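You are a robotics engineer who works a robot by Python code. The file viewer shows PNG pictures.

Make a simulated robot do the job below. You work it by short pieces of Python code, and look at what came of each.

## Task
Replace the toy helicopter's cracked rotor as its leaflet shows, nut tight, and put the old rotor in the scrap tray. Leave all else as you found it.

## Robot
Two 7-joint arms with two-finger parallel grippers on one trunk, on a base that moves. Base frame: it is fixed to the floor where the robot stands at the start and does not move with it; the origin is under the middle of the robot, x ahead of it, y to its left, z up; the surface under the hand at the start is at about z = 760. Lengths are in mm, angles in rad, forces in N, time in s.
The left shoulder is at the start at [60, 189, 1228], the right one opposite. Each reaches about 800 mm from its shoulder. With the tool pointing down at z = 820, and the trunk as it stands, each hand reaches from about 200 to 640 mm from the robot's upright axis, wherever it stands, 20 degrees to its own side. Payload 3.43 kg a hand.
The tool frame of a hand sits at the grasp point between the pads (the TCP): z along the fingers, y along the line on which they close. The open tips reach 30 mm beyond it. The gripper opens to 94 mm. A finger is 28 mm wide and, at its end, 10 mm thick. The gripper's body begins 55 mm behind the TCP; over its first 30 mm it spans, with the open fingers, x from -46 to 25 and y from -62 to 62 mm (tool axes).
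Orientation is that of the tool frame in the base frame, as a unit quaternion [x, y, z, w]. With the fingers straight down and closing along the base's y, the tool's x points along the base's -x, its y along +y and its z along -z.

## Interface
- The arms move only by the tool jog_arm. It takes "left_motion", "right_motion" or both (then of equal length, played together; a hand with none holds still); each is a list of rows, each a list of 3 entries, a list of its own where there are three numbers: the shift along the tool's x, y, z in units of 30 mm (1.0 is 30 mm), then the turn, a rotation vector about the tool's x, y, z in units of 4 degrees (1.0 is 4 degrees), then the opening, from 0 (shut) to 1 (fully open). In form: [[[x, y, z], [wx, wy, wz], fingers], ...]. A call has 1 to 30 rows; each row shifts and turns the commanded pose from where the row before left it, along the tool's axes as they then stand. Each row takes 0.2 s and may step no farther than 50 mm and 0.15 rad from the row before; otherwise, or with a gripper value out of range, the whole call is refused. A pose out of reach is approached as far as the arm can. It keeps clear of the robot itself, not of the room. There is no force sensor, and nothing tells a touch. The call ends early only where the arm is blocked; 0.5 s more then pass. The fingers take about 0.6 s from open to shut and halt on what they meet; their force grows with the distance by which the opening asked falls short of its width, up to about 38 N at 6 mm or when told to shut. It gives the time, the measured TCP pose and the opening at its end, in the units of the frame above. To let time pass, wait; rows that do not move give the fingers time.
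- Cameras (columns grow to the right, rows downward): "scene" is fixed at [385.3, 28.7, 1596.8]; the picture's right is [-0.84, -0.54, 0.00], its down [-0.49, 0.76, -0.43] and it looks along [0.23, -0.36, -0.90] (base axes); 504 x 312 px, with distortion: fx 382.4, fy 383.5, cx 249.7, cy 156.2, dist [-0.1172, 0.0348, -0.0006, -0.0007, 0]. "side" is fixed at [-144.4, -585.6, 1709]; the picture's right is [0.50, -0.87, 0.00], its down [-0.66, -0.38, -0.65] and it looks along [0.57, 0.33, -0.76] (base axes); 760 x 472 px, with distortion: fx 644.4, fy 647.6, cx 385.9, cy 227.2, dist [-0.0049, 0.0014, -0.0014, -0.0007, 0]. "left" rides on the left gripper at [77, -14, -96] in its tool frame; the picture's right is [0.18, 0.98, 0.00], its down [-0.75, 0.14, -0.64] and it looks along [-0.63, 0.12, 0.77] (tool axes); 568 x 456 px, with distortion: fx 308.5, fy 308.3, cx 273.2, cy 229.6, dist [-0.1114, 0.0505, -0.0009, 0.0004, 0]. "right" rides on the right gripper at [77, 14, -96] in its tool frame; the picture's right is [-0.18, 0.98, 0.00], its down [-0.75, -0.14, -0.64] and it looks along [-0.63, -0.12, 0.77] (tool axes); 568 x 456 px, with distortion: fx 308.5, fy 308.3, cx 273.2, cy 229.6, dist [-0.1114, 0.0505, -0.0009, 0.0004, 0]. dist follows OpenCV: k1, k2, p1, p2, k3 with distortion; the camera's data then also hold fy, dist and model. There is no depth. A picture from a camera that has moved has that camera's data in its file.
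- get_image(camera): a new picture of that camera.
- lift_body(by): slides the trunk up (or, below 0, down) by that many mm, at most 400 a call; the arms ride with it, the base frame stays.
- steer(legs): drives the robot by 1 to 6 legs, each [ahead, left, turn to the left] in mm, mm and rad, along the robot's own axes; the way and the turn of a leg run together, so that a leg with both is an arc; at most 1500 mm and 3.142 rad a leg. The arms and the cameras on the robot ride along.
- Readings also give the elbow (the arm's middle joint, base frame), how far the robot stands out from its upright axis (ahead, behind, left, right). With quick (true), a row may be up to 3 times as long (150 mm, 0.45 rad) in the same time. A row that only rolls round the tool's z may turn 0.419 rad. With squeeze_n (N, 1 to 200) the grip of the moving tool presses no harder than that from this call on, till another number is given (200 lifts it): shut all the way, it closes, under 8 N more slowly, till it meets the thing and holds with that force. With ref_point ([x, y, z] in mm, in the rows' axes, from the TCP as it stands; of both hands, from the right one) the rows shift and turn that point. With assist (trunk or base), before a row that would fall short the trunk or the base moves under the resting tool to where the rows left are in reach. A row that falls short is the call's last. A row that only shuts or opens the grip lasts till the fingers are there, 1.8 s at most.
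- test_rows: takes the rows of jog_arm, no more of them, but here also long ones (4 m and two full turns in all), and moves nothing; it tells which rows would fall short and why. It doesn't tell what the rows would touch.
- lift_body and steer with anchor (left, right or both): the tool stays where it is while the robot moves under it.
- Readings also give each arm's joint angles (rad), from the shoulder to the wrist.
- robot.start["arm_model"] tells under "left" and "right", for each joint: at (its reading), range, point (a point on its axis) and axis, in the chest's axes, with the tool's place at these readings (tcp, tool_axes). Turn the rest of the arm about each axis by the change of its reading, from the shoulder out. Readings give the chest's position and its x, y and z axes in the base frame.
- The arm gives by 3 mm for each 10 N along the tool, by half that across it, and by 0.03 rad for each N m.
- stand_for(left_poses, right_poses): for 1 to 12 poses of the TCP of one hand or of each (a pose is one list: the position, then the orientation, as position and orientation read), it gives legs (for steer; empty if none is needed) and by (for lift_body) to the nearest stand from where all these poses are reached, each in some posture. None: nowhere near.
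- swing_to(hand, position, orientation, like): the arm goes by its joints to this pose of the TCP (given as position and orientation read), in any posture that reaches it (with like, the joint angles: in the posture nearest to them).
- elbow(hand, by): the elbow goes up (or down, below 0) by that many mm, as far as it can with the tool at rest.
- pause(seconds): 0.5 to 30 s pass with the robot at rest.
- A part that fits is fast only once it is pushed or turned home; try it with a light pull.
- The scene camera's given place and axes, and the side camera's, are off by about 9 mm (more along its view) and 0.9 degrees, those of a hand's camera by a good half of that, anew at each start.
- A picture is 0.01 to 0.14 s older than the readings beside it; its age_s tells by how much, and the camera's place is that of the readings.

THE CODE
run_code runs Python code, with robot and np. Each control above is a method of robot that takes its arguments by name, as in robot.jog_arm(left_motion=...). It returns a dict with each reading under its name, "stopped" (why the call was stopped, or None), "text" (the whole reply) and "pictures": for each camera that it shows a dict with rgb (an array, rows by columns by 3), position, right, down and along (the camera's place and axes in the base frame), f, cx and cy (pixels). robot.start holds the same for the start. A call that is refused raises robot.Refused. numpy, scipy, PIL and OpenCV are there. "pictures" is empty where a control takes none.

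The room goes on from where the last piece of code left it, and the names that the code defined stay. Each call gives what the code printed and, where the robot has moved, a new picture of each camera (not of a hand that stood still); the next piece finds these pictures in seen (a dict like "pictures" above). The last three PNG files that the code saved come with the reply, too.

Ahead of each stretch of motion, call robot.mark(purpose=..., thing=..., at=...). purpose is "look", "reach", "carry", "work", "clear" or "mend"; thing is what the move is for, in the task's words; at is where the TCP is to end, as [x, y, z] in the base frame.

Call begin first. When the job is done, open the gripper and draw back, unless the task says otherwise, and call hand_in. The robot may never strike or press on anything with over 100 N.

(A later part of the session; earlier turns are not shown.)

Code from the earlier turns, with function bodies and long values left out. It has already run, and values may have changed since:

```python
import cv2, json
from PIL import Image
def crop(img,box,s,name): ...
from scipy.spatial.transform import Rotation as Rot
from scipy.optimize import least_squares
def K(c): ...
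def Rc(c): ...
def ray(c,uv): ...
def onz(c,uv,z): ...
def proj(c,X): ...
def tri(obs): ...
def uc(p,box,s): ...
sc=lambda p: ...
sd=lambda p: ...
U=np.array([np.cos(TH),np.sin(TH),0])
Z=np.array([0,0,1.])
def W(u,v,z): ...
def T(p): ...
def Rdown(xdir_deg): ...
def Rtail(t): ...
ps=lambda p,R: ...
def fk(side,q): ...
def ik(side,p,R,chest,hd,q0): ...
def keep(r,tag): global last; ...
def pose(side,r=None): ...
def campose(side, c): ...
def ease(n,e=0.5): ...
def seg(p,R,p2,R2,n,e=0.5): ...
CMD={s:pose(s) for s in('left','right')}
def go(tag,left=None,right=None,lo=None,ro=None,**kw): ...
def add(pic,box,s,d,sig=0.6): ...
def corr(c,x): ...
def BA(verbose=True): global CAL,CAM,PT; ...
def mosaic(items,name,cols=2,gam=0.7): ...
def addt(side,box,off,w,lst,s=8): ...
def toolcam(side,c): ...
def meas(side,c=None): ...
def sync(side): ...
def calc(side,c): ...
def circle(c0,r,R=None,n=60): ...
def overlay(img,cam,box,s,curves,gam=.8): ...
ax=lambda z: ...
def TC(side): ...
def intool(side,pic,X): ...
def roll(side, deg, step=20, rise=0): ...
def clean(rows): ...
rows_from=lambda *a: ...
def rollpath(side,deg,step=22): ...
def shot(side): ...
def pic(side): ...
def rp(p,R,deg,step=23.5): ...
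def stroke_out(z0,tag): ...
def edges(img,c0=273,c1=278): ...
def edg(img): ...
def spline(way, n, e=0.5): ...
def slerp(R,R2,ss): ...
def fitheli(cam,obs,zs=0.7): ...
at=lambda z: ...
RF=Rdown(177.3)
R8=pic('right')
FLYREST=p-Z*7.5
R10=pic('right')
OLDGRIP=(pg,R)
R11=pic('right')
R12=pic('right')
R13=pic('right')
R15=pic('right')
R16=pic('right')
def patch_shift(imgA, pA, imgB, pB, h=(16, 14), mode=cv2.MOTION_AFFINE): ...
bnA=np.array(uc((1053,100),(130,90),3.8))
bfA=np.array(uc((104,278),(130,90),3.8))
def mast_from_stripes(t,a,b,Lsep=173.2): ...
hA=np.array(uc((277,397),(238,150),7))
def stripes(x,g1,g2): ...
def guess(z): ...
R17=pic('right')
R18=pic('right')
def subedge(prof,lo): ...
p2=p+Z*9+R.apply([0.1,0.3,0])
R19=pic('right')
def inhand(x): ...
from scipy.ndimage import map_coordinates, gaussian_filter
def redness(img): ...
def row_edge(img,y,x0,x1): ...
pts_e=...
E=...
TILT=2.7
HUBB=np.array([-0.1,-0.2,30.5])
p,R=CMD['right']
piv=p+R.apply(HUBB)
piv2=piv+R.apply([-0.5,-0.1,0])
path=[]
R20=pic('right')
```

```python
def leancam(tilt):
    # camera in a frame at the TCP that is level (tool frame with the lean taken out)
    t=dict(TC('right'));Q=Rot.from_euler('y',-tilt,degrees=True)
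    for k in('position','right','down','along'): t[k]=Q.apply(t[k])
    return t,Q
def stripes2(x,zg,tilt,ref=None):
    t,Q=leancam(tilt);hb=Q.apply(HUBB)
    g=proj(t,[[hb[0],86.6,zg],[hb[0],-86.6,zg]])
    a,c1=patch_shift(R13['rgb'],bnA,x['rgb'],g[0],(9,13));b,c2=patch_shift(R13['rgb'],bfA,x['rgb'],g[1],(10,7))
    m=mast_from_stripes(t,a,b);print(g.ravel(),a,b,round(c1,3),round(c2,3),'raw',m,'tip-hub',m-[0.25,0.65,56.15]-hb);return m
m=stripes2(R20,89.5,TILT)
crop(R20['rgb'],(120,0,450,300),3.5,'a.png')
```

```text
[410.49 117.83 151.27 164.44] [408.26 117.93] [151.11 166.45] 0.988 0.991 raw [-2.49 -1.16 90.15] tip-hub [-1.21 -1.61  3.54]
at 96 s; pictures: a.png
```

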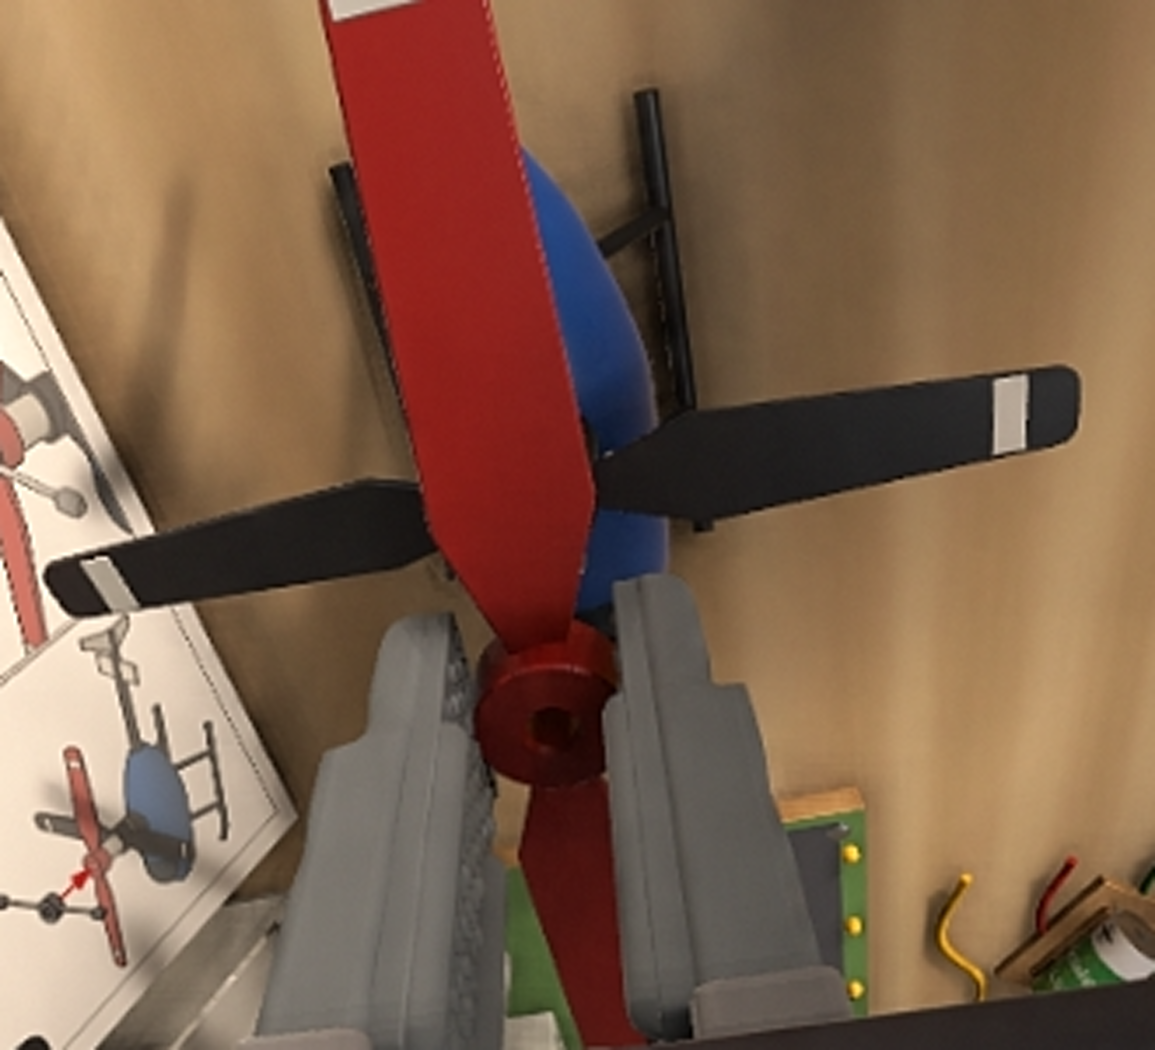

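```python
gray=lambda x:cv2.cvtColor(x['rgb'],cv2.COLOR_RGB2GRAY)
mask=np.full((456,568),255,np.uint8)
cv2.fillPoly(mask,[np.array([[190,0],[340,0],[335,90],[445,85],[445,150],[350,165],[400,265],[480,265],[520,360],[568,456],[25,456],[75,310],[150,295],[195,195],[120,195],[120,135],[205,125]])],0)
mask[:10]=0;mask[-10:]=0;mask[:,:10]=0;mask[:,-10:]=0
F0=cv2.goodFeaturesToTrack(gray(R13),160,0.01,9,mask=mask)[:,0]
def track(A,pA,B_,guess_=None):
    kw=dict(winSize=(21,21),maxLevel=3)
    if guess_ is None: q,st,_=cv2.calcOpticalFlowPyrLK(gray(A),gray(B_),pA.astype(np.float32),None,**kw)
    else: q=guess_
    out=np.full_like(pA,np.nan,dtype=float)
    for i in range(len(pA)):
        try:
            if not(9<q[i,0]<559 and 9<q[i,1]<447): continue
            z,cc=patch_shift(A['rgb'],pA[i].astype(float),B_['rgb'],q[i].astype(float),(7,7))
            if cc>.95 and np.linalg.norm(z-q[i])<3.5: out[i]=z
        except cv2.error: pass
    return out
VIEWS=dict(R10=R10,R11=R11,R12=R12,R13=R13,R16=R16,R17=R17,R18=R18,R19=R19,R20=R20)
TR={k:(F0.astype(float) if k=='R13' else track(R13,F0,v)) for k,v in VIEWS.items()}
print(len(F0),{k:int(np.isfinite(v[:,0]).sum()) for k,v in TR.items()})
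im=R13['rgb'].copy()
for i,q in enumerate(F0): cv2.circle(im,tuple(int(a) for a in q),2,(0,255,0) if np.isfinite(TR['R11'][i,0]) else (255,0,255),-1)
Image.fromarray(cv2.resize(im,None,fx=2,fy=2)).save('a.png')
```

```text
122 {'R10': 110, 'R11': 59, 'R12': 79, 'R13': 122, 'R16': 109, 'R17': 110, 'R18': 102, 'R19': 104, 'R20': 100}
at 96 s; pictures: a.png
```

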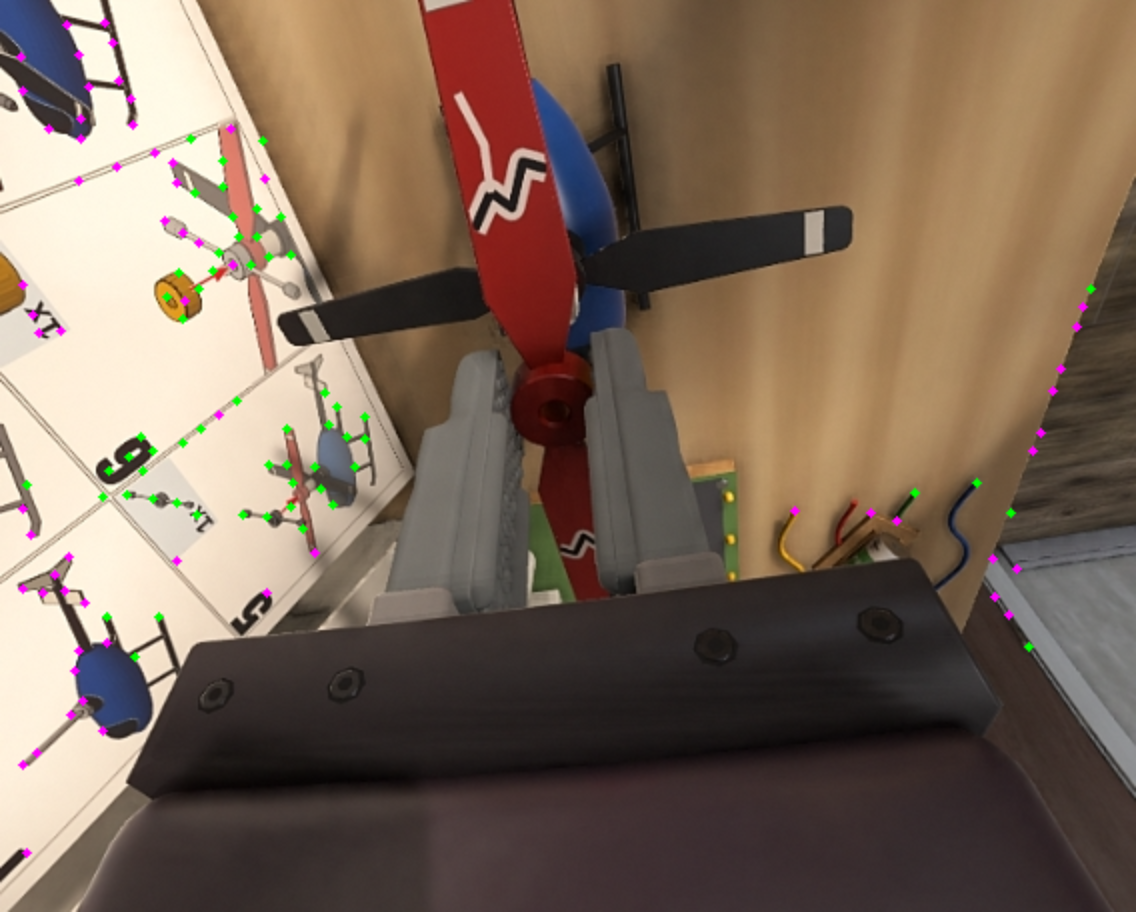

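```python
keepi=[i for i,q in enumerate(F0) if q[0]<492]
extra=np.array([[307,35],[311,67],[366,232],[364,249],[364,270],[397,257],[426,253],[422,107],[422,123]],float)
F1=np.vstack([F0[keepi],extra])
TR={k:np.vstack([v[keepi],extra if k=='R13' else track(R13,extra,VIEWS[k])]) for k,v in TR.items()}
STR={'R10':((406.01,114.2),(157.26,158.79)),'R11':((432.19,145.37),(136.32,193.48)),'R12':((425.82,138.67),None),'R13':(bnA,bfA),'R16':((405.94,118.41),(154.99,165.13)),'R17':((410.31,120.8),(155.89,167.88)),'R18':((414.01,122.78),(153.26,170.78)),'R19':((410.56,121.74),(153.83,169.15)),'R20':((408.26,117.93),(151.11,166.45))}
TIPOBS={'R10':uc((425,757),(238,110),11),'R11':uc((446,763),(228,150),9),'R12':uc((445,655),(228,150),9)}
from scipy.sparse import lil_matrix
def localBA():
    global LP,LC
    ks=list(VIEWS);cams0={k:calc('right',VIEWS[k]) for k in ks}
    nF=len(F1);obs={k:np.vstack([TR[k],[q if q is not None else (np.nan,np.nan) for q in STR[k]],TIPOBS.get(k,(np.nan,np.nan))]) for k in ks}
    X0=[]
    for i in range(nF):
        o,d=ray(cams0['R13'],F1[i]);X=o+d*(762-o[2])/d[2]
        nrm=np.cos(np.radians(30))*U-np.sin(np.radians(30))*Z;tt=(W(752,0,770)-o)@nrm/(d@nrm)
        if T(X)[0]>748 and tt>0: X=o+d*tt
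        if i>=nF-2: X=o+d*(855-o[2])/d[2]
        X0.append(X)
    X0+=[onz(cams0['R13'],bnA,855.35),onz(cams0['R13'],bfA,855.35),W(639,20.3,911.4)];X0=np.array(X0)
    sig=np.r_[np.full(nF,.2),.12,.15,.25];ps=np.r_[np.full(nF,8.),1,1,1]
    def un(x): return {k:corr(cams0[k],x[6*i:6*i+6]) for i,k in enumerate(ks)},X0+x[6*len(ks):].reshape(-1,3)
    def f(x):
        cs,X=un(x);res=[]
        for k in ks: res.append(np.nan_to_num((proj(cs[k],X)-obs[k])/sig[:,None]).ravel())
        res.append((x[:6*len(ks)].reshape(-1,6)/[.7,.7,.7,.003,.003,.003]).ravel());res.append(((X-X0)/ps[:,None]).ravel())
        mid=(X[-3]+X[-2])/2
        res.append([(np.linalg.norm(X[-3]-X[-2])-173.2)/.3,(X[-1,2]-mid[2]-56.1)/.4,(X[-1,0]-mid[0])/.6,(X[-1,1]-mid[1])/.6])
        return np.concatenate(res)
    s=least_squares(f,np.zeros(6*len(ks)+X0.size),x_scale='jac',loss='cauchy',f_scale=2,max_nfev=25)
    LC,LP=un(s.x);print('median res',np.median(np.abs(s.fun[s.fun!=0])),'tip',T(LP[-1]),'stripes mid',T((LP[-3]+LP[-2])/2))
def toolof(c):
    t=TC('right');R=Rc(c).T@Rc(t);return c['position']-R@t['position'],Rot.from_matrix(R)
localBA()
def report():
    for k in VIEWS:
        p,R=toolof(LC[k]);hb=HUBB if k not in('R10','R11','R12','R13','R16','R17') else np.array([-0.4,-0.15,30.6])
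        res=[np.round(proj(LC[k],LP[-3+j])[0]-STR[k][j],2) for j in(0,1) if STR[k][j] is not None]
        print(k,'tcp',T(p),'z-axis',T(R.apply([0,0,1000]))[:2],'tip in tool',R.inv().apply(LP[-1]-p),'tip-hub uvz',T(LP[-1]-p-R.apply(hb)),res)
report()
```

```text
median res 0.22528812300834034 tip [639.45  20.35 912.28] stripes mid [639.75  20.14 856.34]
R10 tcp [639.44  21.7  955.54] z-axis [4.93 2.85] tip in tool [ 1.48  0.14 43.26] tip-hub uvz [ -0.31  -1.83 -12.66] [array([-0.07, -0.87]), array([-0.39,  0.44])]
R11 tcp [638.93  19.5  912.45] z-axis [7.93 5.45] tip in tool [-0.87 -0.48  0.18] tip-hub uvz [ 0.11  0.29 30.42] [array([-0.18, -0.88]), array([1.15, 1.08])]
R12 tcp [639.1   19.57 921.  ] z-axis [5.71 3.9 ] tip in tool [-0.76 -0.27  8.72] tip-hub uvz [ 0.01  0.27 21.88] [array([ 0.1 , -0.73])]
R13 tcp [640.03  20.6  953.51] z-axis [-0.94 -1.08] tip in tool [ 0.23  0.53 41.24] tip-hub uvz [ -0.72  -0.61 -10.64] [array([0.02, 0.11]), array([-0.12,  0.07])]
R16 tcp [638.3   19.84 951.47] z-axis [3.36 0.81] tip in tool [-0.52 -0.99 39.2 ] tip-hub uvz [ 0.88  0.09 -8.6 ] [array([0.04, 0.12]), array([-0.04,  0.03])]
R17 tcp [639.8   19.21 947.93] z-axis [3.7  0.82] tip in tool [-1.09  0.53 35.65] tip-hub uvz [-0.63  0.73 -5.05] [array([-0.06,  0.14]), array([-0.1 , -0.01])]
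R18 tcp [640.11  20.16 942.34] z-axis [ 3.75 -0.77] tip in tool [-0.17  0.78 30.06] tip-hub uvz [-0.98  0.12  0.44] [array([-0.03,  0.07]), array([ 0.01, -0.11])]
R19 tcp [639.53  19.66 945.65] z-axis [4.96 1.84] tip in tool [-0.62  0.27 33.38] tip-hub uvz [-0.43  0.55 -2.88] [array([ 0.79, -0.05]), array([ 0.44, -0.53])]
R20 tcp [638.6   17.92 946.42] z-axis [ 2.87 47.91] tip in tool [-0.82 -0.71 34.22] tip-hub uvz [ 0.56  0.87 -3.68] [array([ 0.81, -0.17]), array([ 0.34, -0.75])]
at 96 s; pictures: none, as the robot has not moved
```

```python
def posefit(x,ref='R13'):
    tr=track(R13,F1,x);c0=calc('right',x);ok=np.isfinite(tr[:,0]);ok[-2:]=False
    f=lambda z:np.r_[((proj(corr(c0,z),LP[:len(F1)][ok])-tr[ok])/.2).ravel(),z/[1,1,1,.004,.004,.004]]
    s=least_squares(f,np.zeros(6),x_scale='jac',loss='cauchy',f_scale=2);return corr(c0,s.x),int(ok.sum())
def offset(x,hb=None):
    hb=HUBB if hb is None else hb
    c,n_=posefit(x);p,R=toolof(c);g=proj(c,LP[-3:-1])
    a,c1=patch_shift(R13['rgb'],bnA,x['rgb'],g[0],(9,13));b,c2=patch_shift(R13['rgb'],bfA,x['rgb'],g[1],(10,7))
    A,B_=onz(c,a,LP[-3,2]),onz(c,b,LP[-2,2]);mid=(A+B_)/2;tip=mid+LP[-1]-(LP[-3]+LP[-2])/2
    d=tip-p-R.apply(hb);print(n_,'tcp',T(p),'zax',T(R.apply([0,0,1000]))[:2],'sep',np.linalg.norm(A-B_).round(2),'tip',T(tip),'tip-hub',T(d));return d
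for x in(R17,R18,R19,R20): offset(x)
robot.mark(purpose='carry',thing="new rotor, onto the mast",at=OLDGRIP[0].tolist())
p,R=CMD['right'];p2=p+W(0.9,0.85,-2)
r=go('newalign2',right=seg(p,R,p2,R,2,0))
R21=pic('right');d=offset(R21);m=stripes2(R21,88,TILT)
```

```text
104 tcp [639.78  19.1  947.86] zax [4.02 1.26] sep 173.15 tip [639.43  20.22 912.28] tip-hub [-0.67  0.99 -5.08]
95 tcp [640.07  20.03 942.27] zax [ 4.16 -0.23] sep 173.27 tip [639.48  20.27 912.28] tip-hub [-0.92  0.15  0.51]
98 tcp [639.61  19.78 945.71] zax [4.47 1.35] sep 173.29 tip [639.99  20.57 912.28] tip-hub [ 0.03  0.66 -2.94]
94 tcp [638.67  18.   946.44] zax [ 2.58 47.65] sep 173.29 tip [640.    20.67 912.28] tip-hub [ 1.05  1.13 -3.71]
newalign2 t 96.5 stopped None
  left [621.98 216.17 990.1 ] w 24.3 q [0.323, 0.525, 0.534, 1.559, 0.005, 0.52, 2.323]
  right [640.04  19.16 943.3 ] w 20.9 q [-0.642, 0.976, 0.29, 1.169, 0.058, 0.679, -0.923]
   err right [0.94 0.22 1.84] [-2.65  1.82  0.33] mrad
95 tcp [640.41  19.47 944.79] zax [ 2.17 47.12] sep 173.27 tip [639.93  20.71 912.28] tip-hub [-0.75 -0.29 -2.05]
[411.33 118.78 150.64 165.57] [412.01 118.55] [151.77 165.49] 0.922 0.992 raw [-1.75  0.58 88.4 ] tip-hub [-0.46  0.13  1.79]
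at 97 s; pictures: scene, side
```

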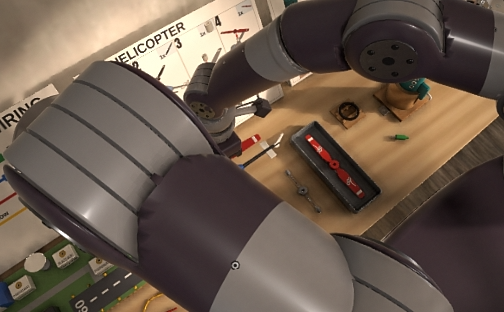

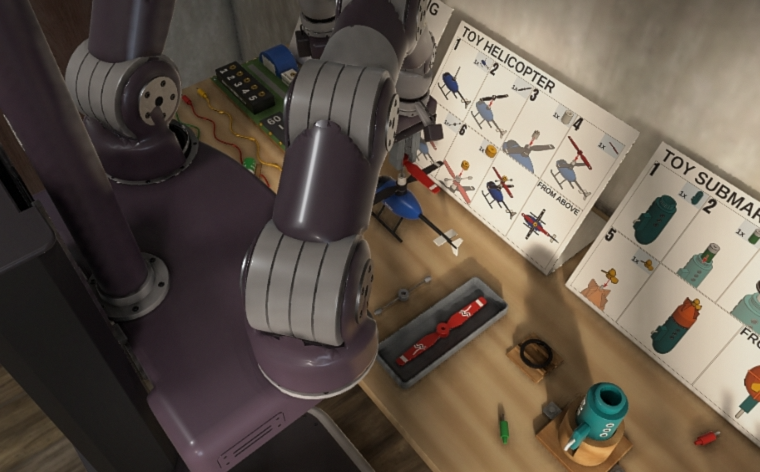

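```python
sk=np.array([[307,35],[311,67],[316,110]],float)
c13=posefit(R13)[0]
Xs=np.array([onz(c13,q,z) for q,z in zip(sk,(762,763,762))])
for nm,x in dict(R10=R10,R16=R16,R17=R17,R18=R18,R19=R19,R20=R20,R21=R21).items():
    c=posefit(x)[0];g=proj(c,Xs[:2]);o=[]
    for j in range(2):
        q,cc=patch_shift(R13['rgb'],sk[j],x['rgb'],g[j],(8,8),cv2.MOTION_TRANSLATION);o.append(T(onz(c,q,Xs[j,2])-Xs[j])[:2])
    print(nm,o)
```

```text
R10 [array([-0.11,  1.02]), array([-0.13,  1.  ])]
R16 [array([ 0.1 , -0.06]), array([ 0.14, -0.11])]
R17 [array([ 0.09, -0.1 ]), array([0.01, 0.13])]
R18 [array([ 0.1 , -0.19]), array([ 0.  , -0.03])]
R19 [array([0.68, 0.27]), array([0.59, 0.37])]
R20 [array([0.65, 0.3 ]), array([0.7, 0.6])]
R21 [array([0.65, 0.25]), array([0.57, 0.5 ])]
at 97 s; pictures: none, as the robot has not moved
```

```python
p,R=CMD['right'];p2=p+W(-0.3,-0.3,0)
r=go('newtry2',right=[(p2-Z*d,R) for d in(1,2,3,4,4.5)])
R22=pic('right');d=offset(R22);inhand(R22)
```

```text
newtry2 t 97.8 stopped None
  left [622.32 216.4  989.9 ] w 24.3 q [0.323, 0.525, 0.534, 1.559, 0.005, 0.522, 2.323]
  right [640.87  18.93 936.4 ] w 20.9 q [-0.641, 0.991, 0.29, 1.161, 0.058, 0.672, -0.923]
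   err right [ 2.07  0.29 -0.56] [-3.08  4.61  0.39] mrad
92 tcp [640.55  18.96 938.29] zax [ 2.16 47.23] sep 173.2 tip [640.16  20.79 912.28] tip-hub [-0.66  0.3   4.45]
hub [276.59 208.05] [4.53 3.58 2.86] [214.11 262.38 216.13 264.84]
at 98 s; pictures: scene, right, side
```

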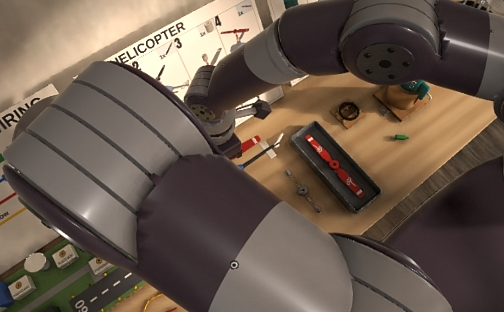

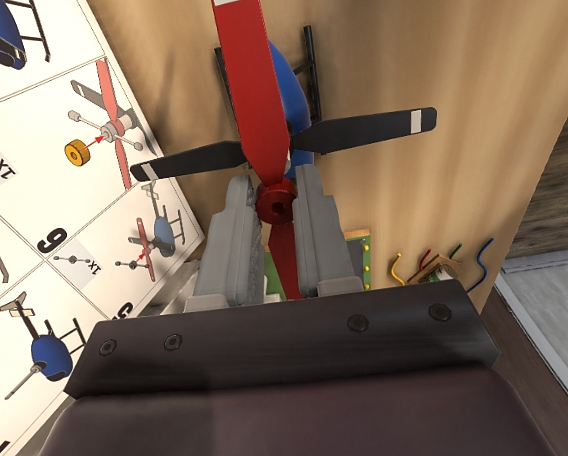

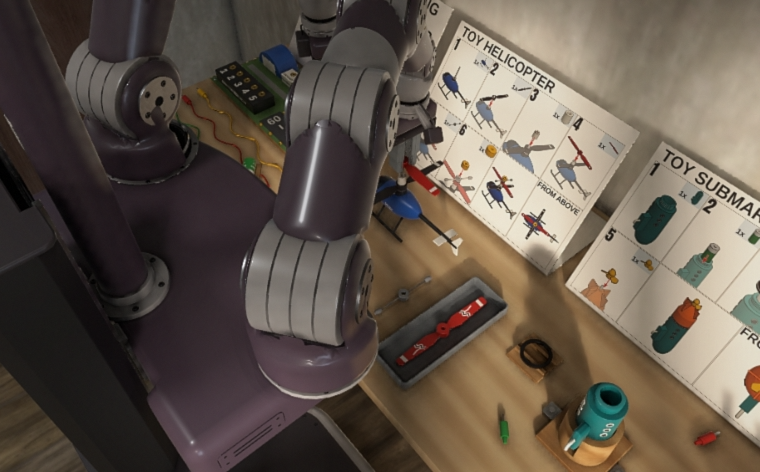

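```python
p,R=CMD['right']
r=go('newslide1',right=[(p-Z*d,R) for d in(2,5,8,11)])
z1=pose('right')[0][2]
if z1-CMD['right'][0][2]<3.5:
    p,R=CMD['right']
    r=go('newslide2',right=[(p-Z*d,R) for d in(3,7,11,14,16,17.5)])
R23=pic('right');inhand(R23);print(T(toolcam('right',R23)[0]))
Image.fromarray(np.hstack([overlay(x['rgb'],TC('right'),(238,150,318,250),7,[],.6) for x in(R11,R23)])).save('b.png')
```

```text
newslide1 t 99.1 stopped None
  left [622.13 216.33 989.9 ] w 24.3 q [0.323, 0.527, 0.534, 1.559, 0.005, 0.522, 2.323]
  right [638.93  18.44 925.7 ] w 20.9 q [-0.642, 1.016, 0.295, 1.147, 0.058, 0.654, -0.925]
   err right [ 0.12 -0.2  -0.26] [-2.65  1.82  0.33] mrad
newslide2 t 100.5 stopped None
  left [621.88 216.13 990.2 ] w 24.3 q [0.323, 0.525, 0.534, 1.559, 0.005, 0.52, 2.323]
  right [639.55  17.6  909.2 ] w 20.9 q [-0.644, 1.059, 0.297, 1.119, 0.059, 0.641, -0.923]
   err right [ 0.74 -1.04  0.74] [-1.48  3.49 -2.4 ] mrad
hub [276.41 208.17] [4.54 3.6  2.89] [214.2  262.36 216.22 264.82]
[640.16  19.62 910.33]
at 100 s; pictures: scene, right, side, b.png
```

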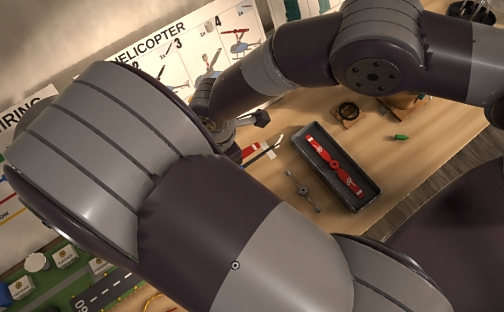

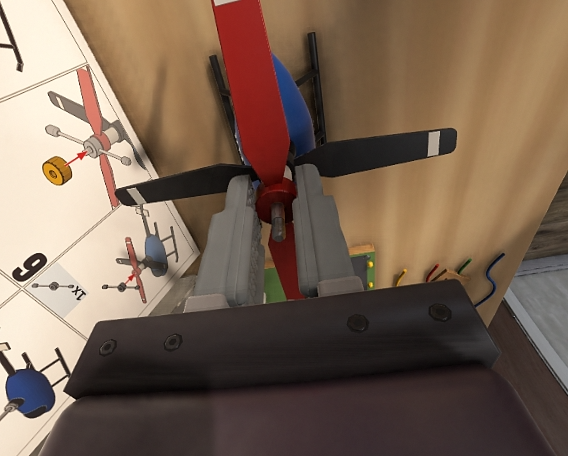

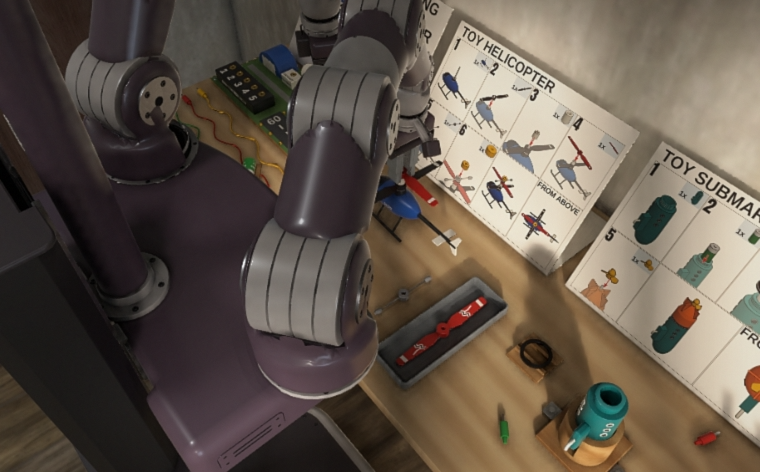

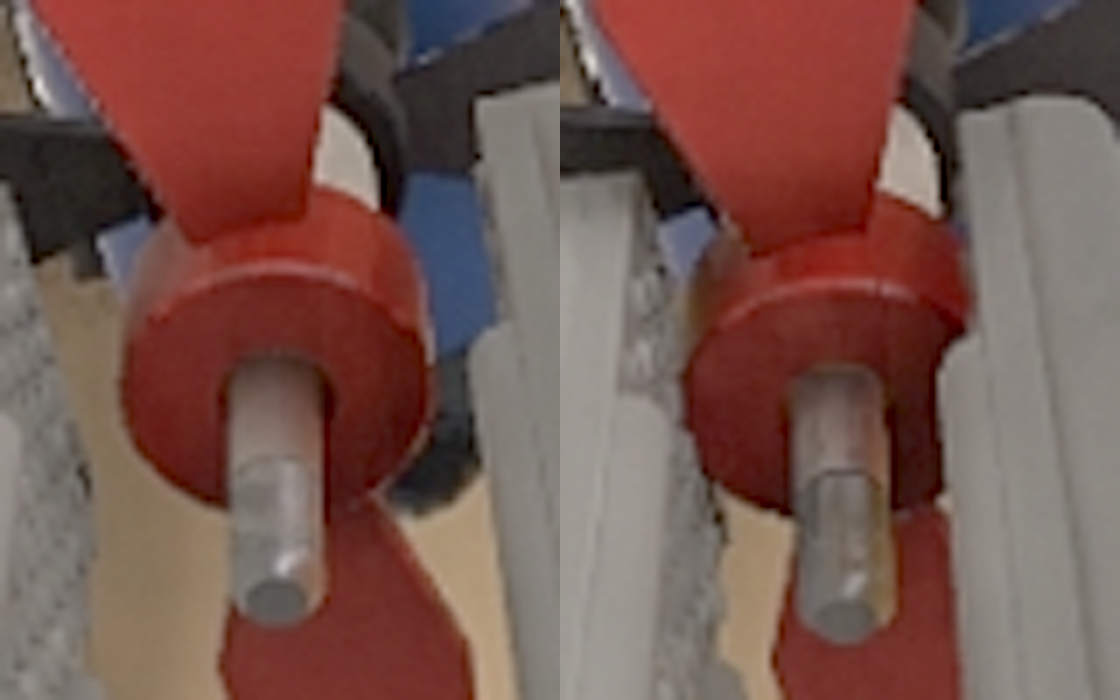

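```python
p,R=CMD['right']
robot.mark(purpose='work',thing="new rotor, pressed home",at=(p-Z*2.5).tolist())
r=go('newpress',right=[(p-Z*1.3,R),(p-Z*2.5,R),(p-Z*2.5,R),(p-Z*0.5,R),(p-Z*0.5,R)],ro=[0,0,0,0,.34])
R24=pic('right')
Image.fromarray(np.hstack([overlay(x['rgb'],TC('right'),(238,150,318,250),7,[],.6) for x in(R11,R24)])).save('b.png')
```

```text
newpress t 101.9 stopped None
  left [621.79 216.1  990.3 ] w 24.3 q [0.323, 0.525, 0.534, 1.559, 0.005, 0.52, 2.323]
  right [640.19  17.3  908.8 ] w 31.5 q [-0.642, 1.061, 0.297, 1.117, 0.059, 0.639, -0.925]
   err right [ 1.39 -1.34  0.84] [-1.04  0.63  0.3 ] mrad
at 102 s; pictures: scene, right, side, b.png
```

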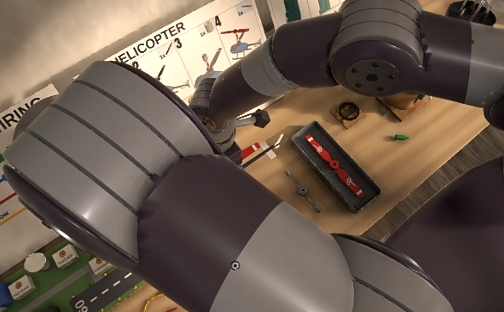

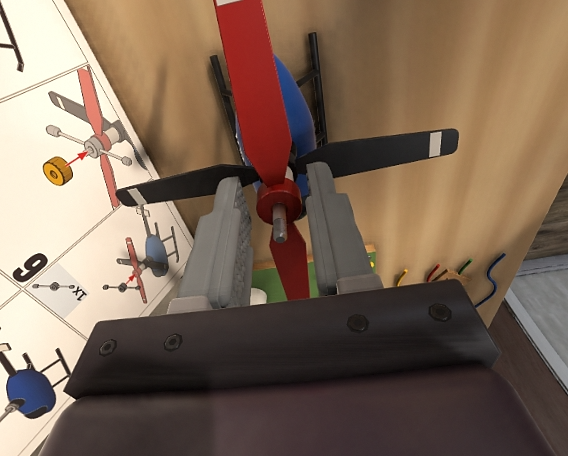

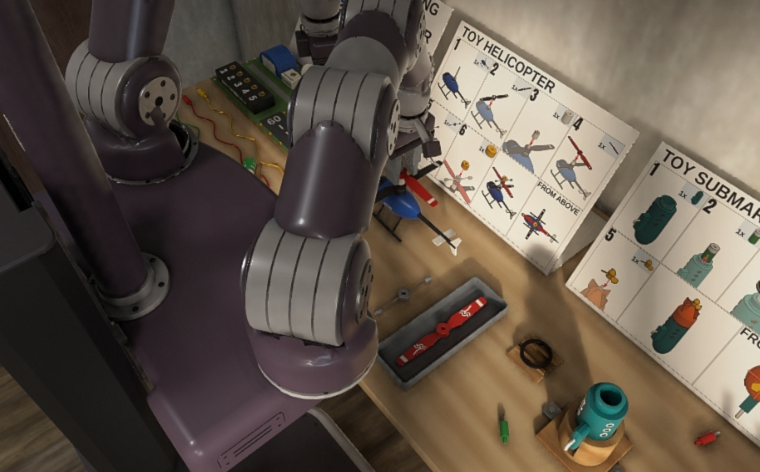

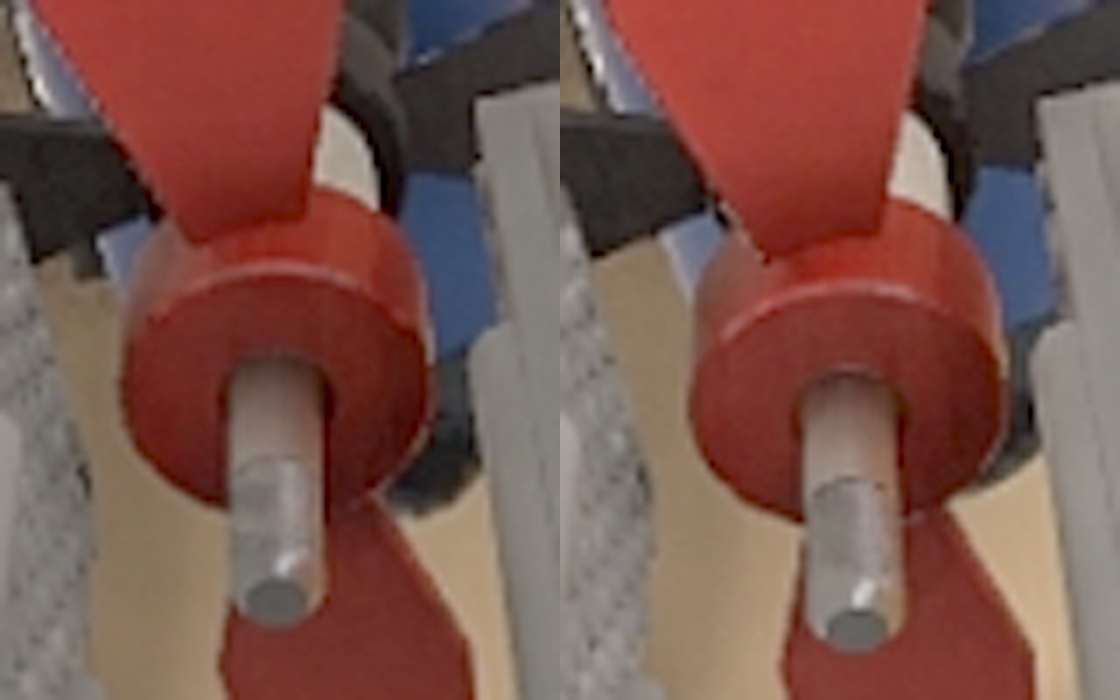

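```python
p,R=CMD['right']
robot.mark(purpose='reach',thing="flybar",at=FLYREST.tolist())
n=13
ps_=spline([p+Z*25,p+Z*48+W(-4,-4,0),W(590,-45,958),W(535,-110,905),FLYREST+Z*28],n,.5)
path=[(p+Z*8,R),(p+Z*25,R)]+list(zip(ps_,slerp(R,RF,ease(n,.4))))
r=go('tofly2',right=path,ro=.34)
R25=pic('right');print(T(toolcam('right',R25)[0]))
Image.fromarray(overlay(R25['rgb'],TC('right'),(215,30,335,280),4,[],.7)).save('b.png')
```

```text
tofly2 t 105.4 stopped None
  left [622.07 216.2  990.  ] w 24.3 q [0.323, 0.527, 0.534, 1.557, 0.005, 0.522, 2.323]
  right [ 521.68 -122.57  819.1 ] w 31.5 q [-0.534, 0.902, 0.658, 1.557, 0.035, 0.024, 0.548]
   err right [-0.32 -0.57 -1.2 ] [ 0.   -0.    3.75] mrad
[ 521.95 -122.9   820.73]
at 105 s; pictures: scene, right, side, b.png
```

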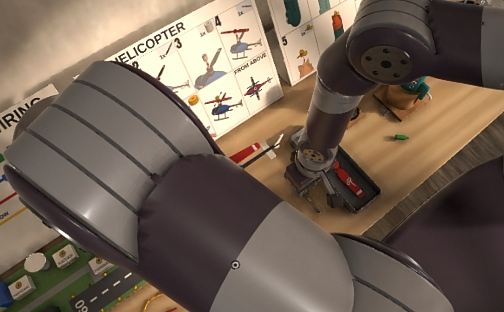

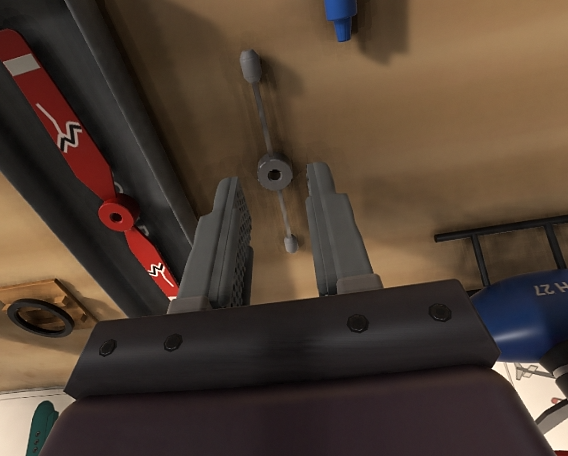

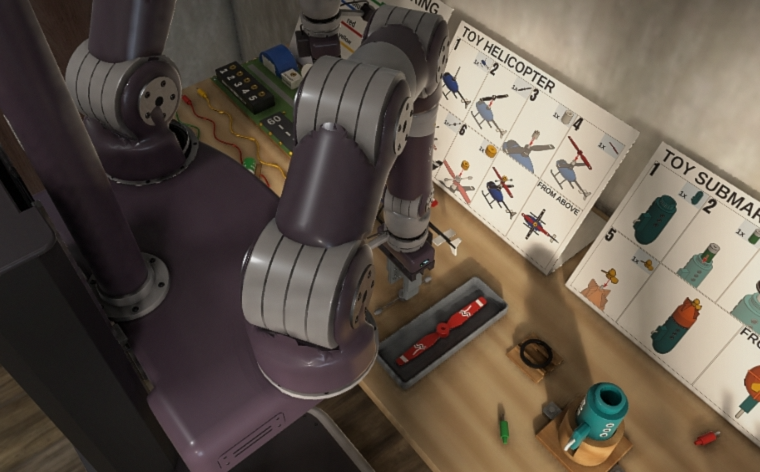

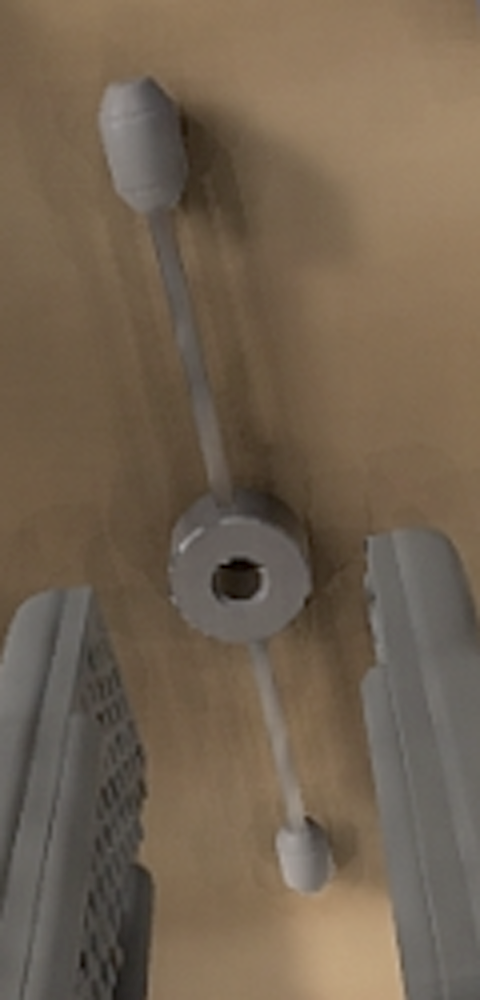

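```python
t=TC('right')
w1=uc((142,145),(215,30),4);w2=uc((304,857),(215,30),4)
m=mast_from_stripes(t,w1,w2,113.3);print('weights mid',m,'hub',onz(t,uc((239,581),(215,30),4),m[2]-4.8))
w1=uc((153,124),(210,50),4);w2=uc((903-560,893),(210,50),4);print('R9',mast_from_stripes(t,(w1[0]+.2,w1[1]-.8),w2,113.3))
print('R8 hub',onz(t,uc((268,617),(210,50),4),22))
p,R=CMD['right'];h=onz(t,uc((239,581),(215,30),4),m[2]-4.8)
pg=p+R.apply([h[0]+0.3,h[1],0])-Z*(h[2]-22.3)
print(T(pg),T(FLYREST))
r=go('flydown3',right=seg(p,R,pg,R,4,1),ro=.31)
R26=pic('right')
Image.fromarray(np.hstack([overlay(x['rgb'],TC('right'),(210,50,350,290),4,[],.7) for x in(R8,R26)])).save('b.png')
```

```text
weights mid [-0.98 -1.36 55.75] hub [-0.58 -1.22 50.95]
R9 [-1.06 -0.13 28.98]
R8 hub [-0.16 -0.22 22.  ]
[ 522.22 -123.23  791.65] [ 522.  -122.   792.3]
flydown3 t 106.5 stopped None
  left [621.98 216.17 990.1 ] w 24.3 q [0.323, 0.527, 0.534, 1.557, 0.005, 0.522, 2.323]
  right [ 522.76 -122.6   789.9 ] w 28.5 q [-0.534, 0.997, 0.656, 1.478, 0.038, 0.012, 0.548]
   err right [ 0.54  0.63 -1.75] [-2.58  3.66 -0.56] mrad
at 107 s; pictures: scene, right, side, b.png
```

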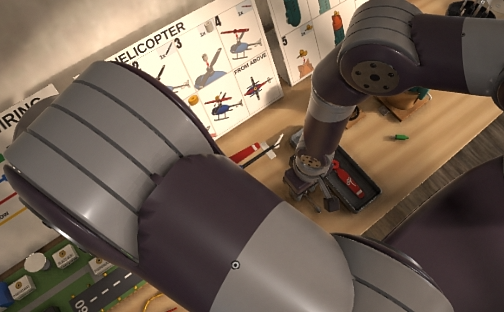

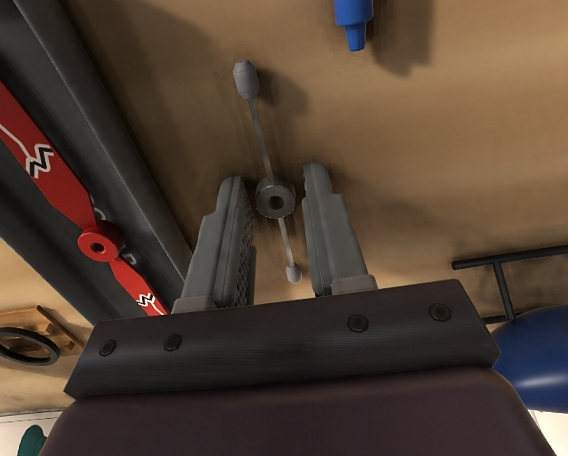

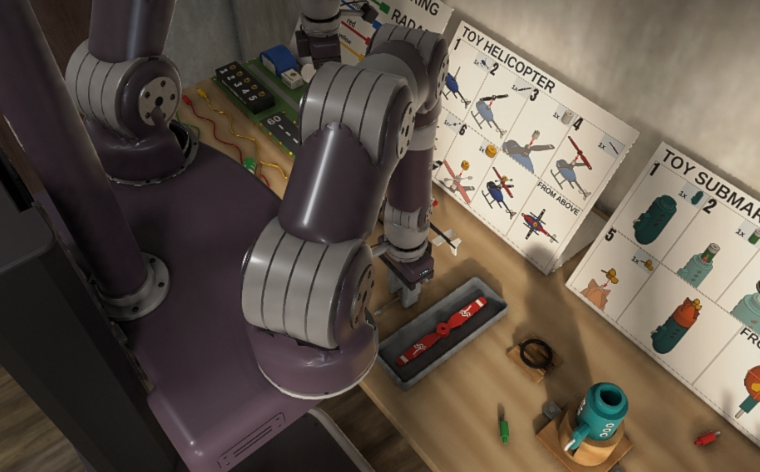

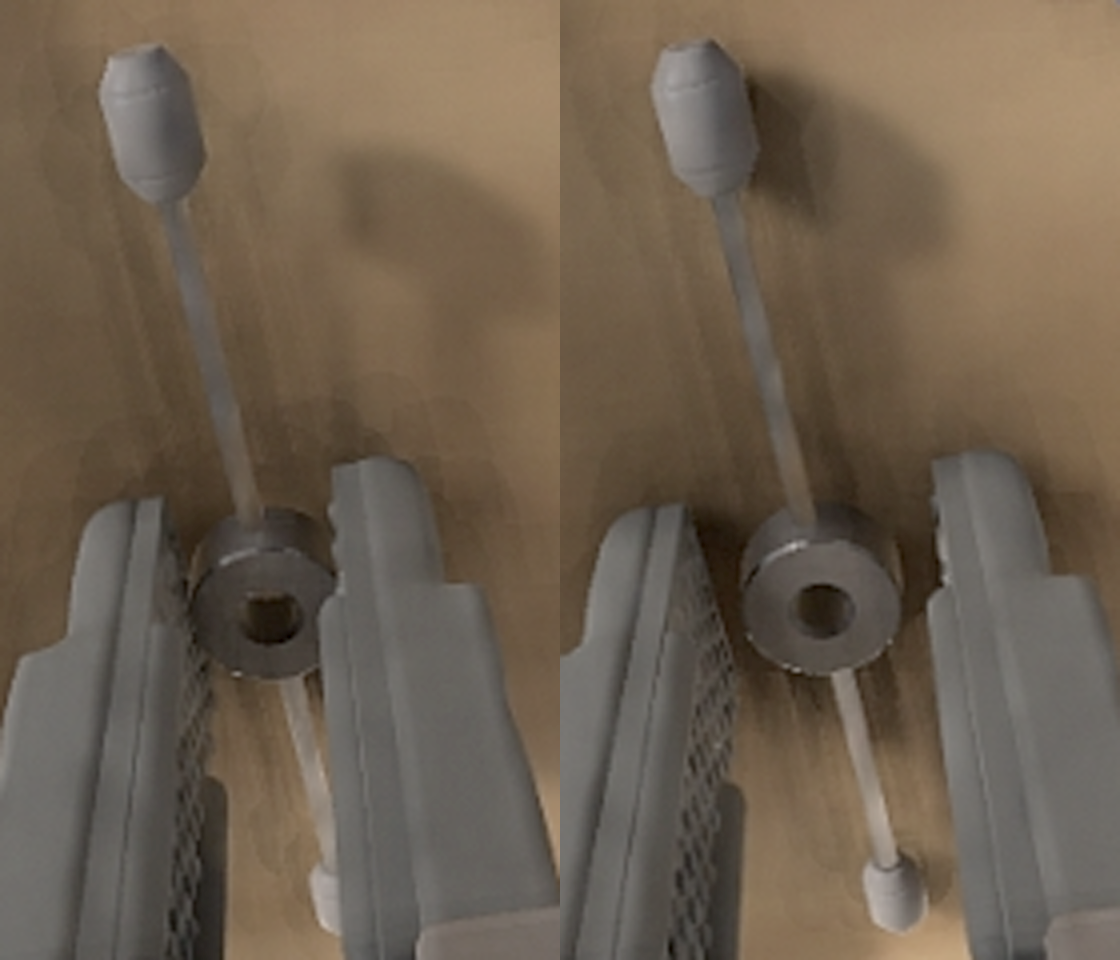

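```python
p,R=CMD['right']
HOV=W(639.2,20.6,966)
robot.mark(purpose='carry',thing="flybar, onto the mast",at=W(639.2,20.6,923).tolist())
n=11
ps_=spline([p+Z*14,p+Z*60,W(537,-108,915),W(592,-42,970),HOV+W(-8,-10,4),HOV],n,.7)
path=[(p,R),(p+Z*4,R),(p+Z*14,R)]+[(q,R) for q in ps_]
print(max(np.linalg.norm(a[0]-b[0]) for a,b in zip(path,path[1:])))
r=go('flyover',right=path,ro=0)
R27=pic('right');print(T(toolcam('right',R27)[0]))
Image.fromarray(overlay(R27['rgb'],TC('right'),(238,120,318,230),10,[],.6)).save('b.png')
Image.fromarray(np.hstack([overlay(x['rgb'],TC('right'),(210,50,350,290),4,[],.7) for x in(R8,R27)])).save('a.png')
```

```text
38.61915941592696
flyover t 110.2 stopped None
  left [622.01 216.07 990.1 ] w 24.3 q [0.323, 0.529, 0.524, 1.567, 0.005, 0.52, 2.323]
  right [641.17  24.26 965.8 ] w 18.8 q [-0.661, 0.944, 0.298, 1.115, 0.002, 0.787, 0.714]
   err right [ 1.97  3.66 -0.2 ] [-2.88  5.63 -0.56] mrad
[641.77  23.14 967.55]
at 110 s; pictures: scene, right, side, b.png, a.png
```

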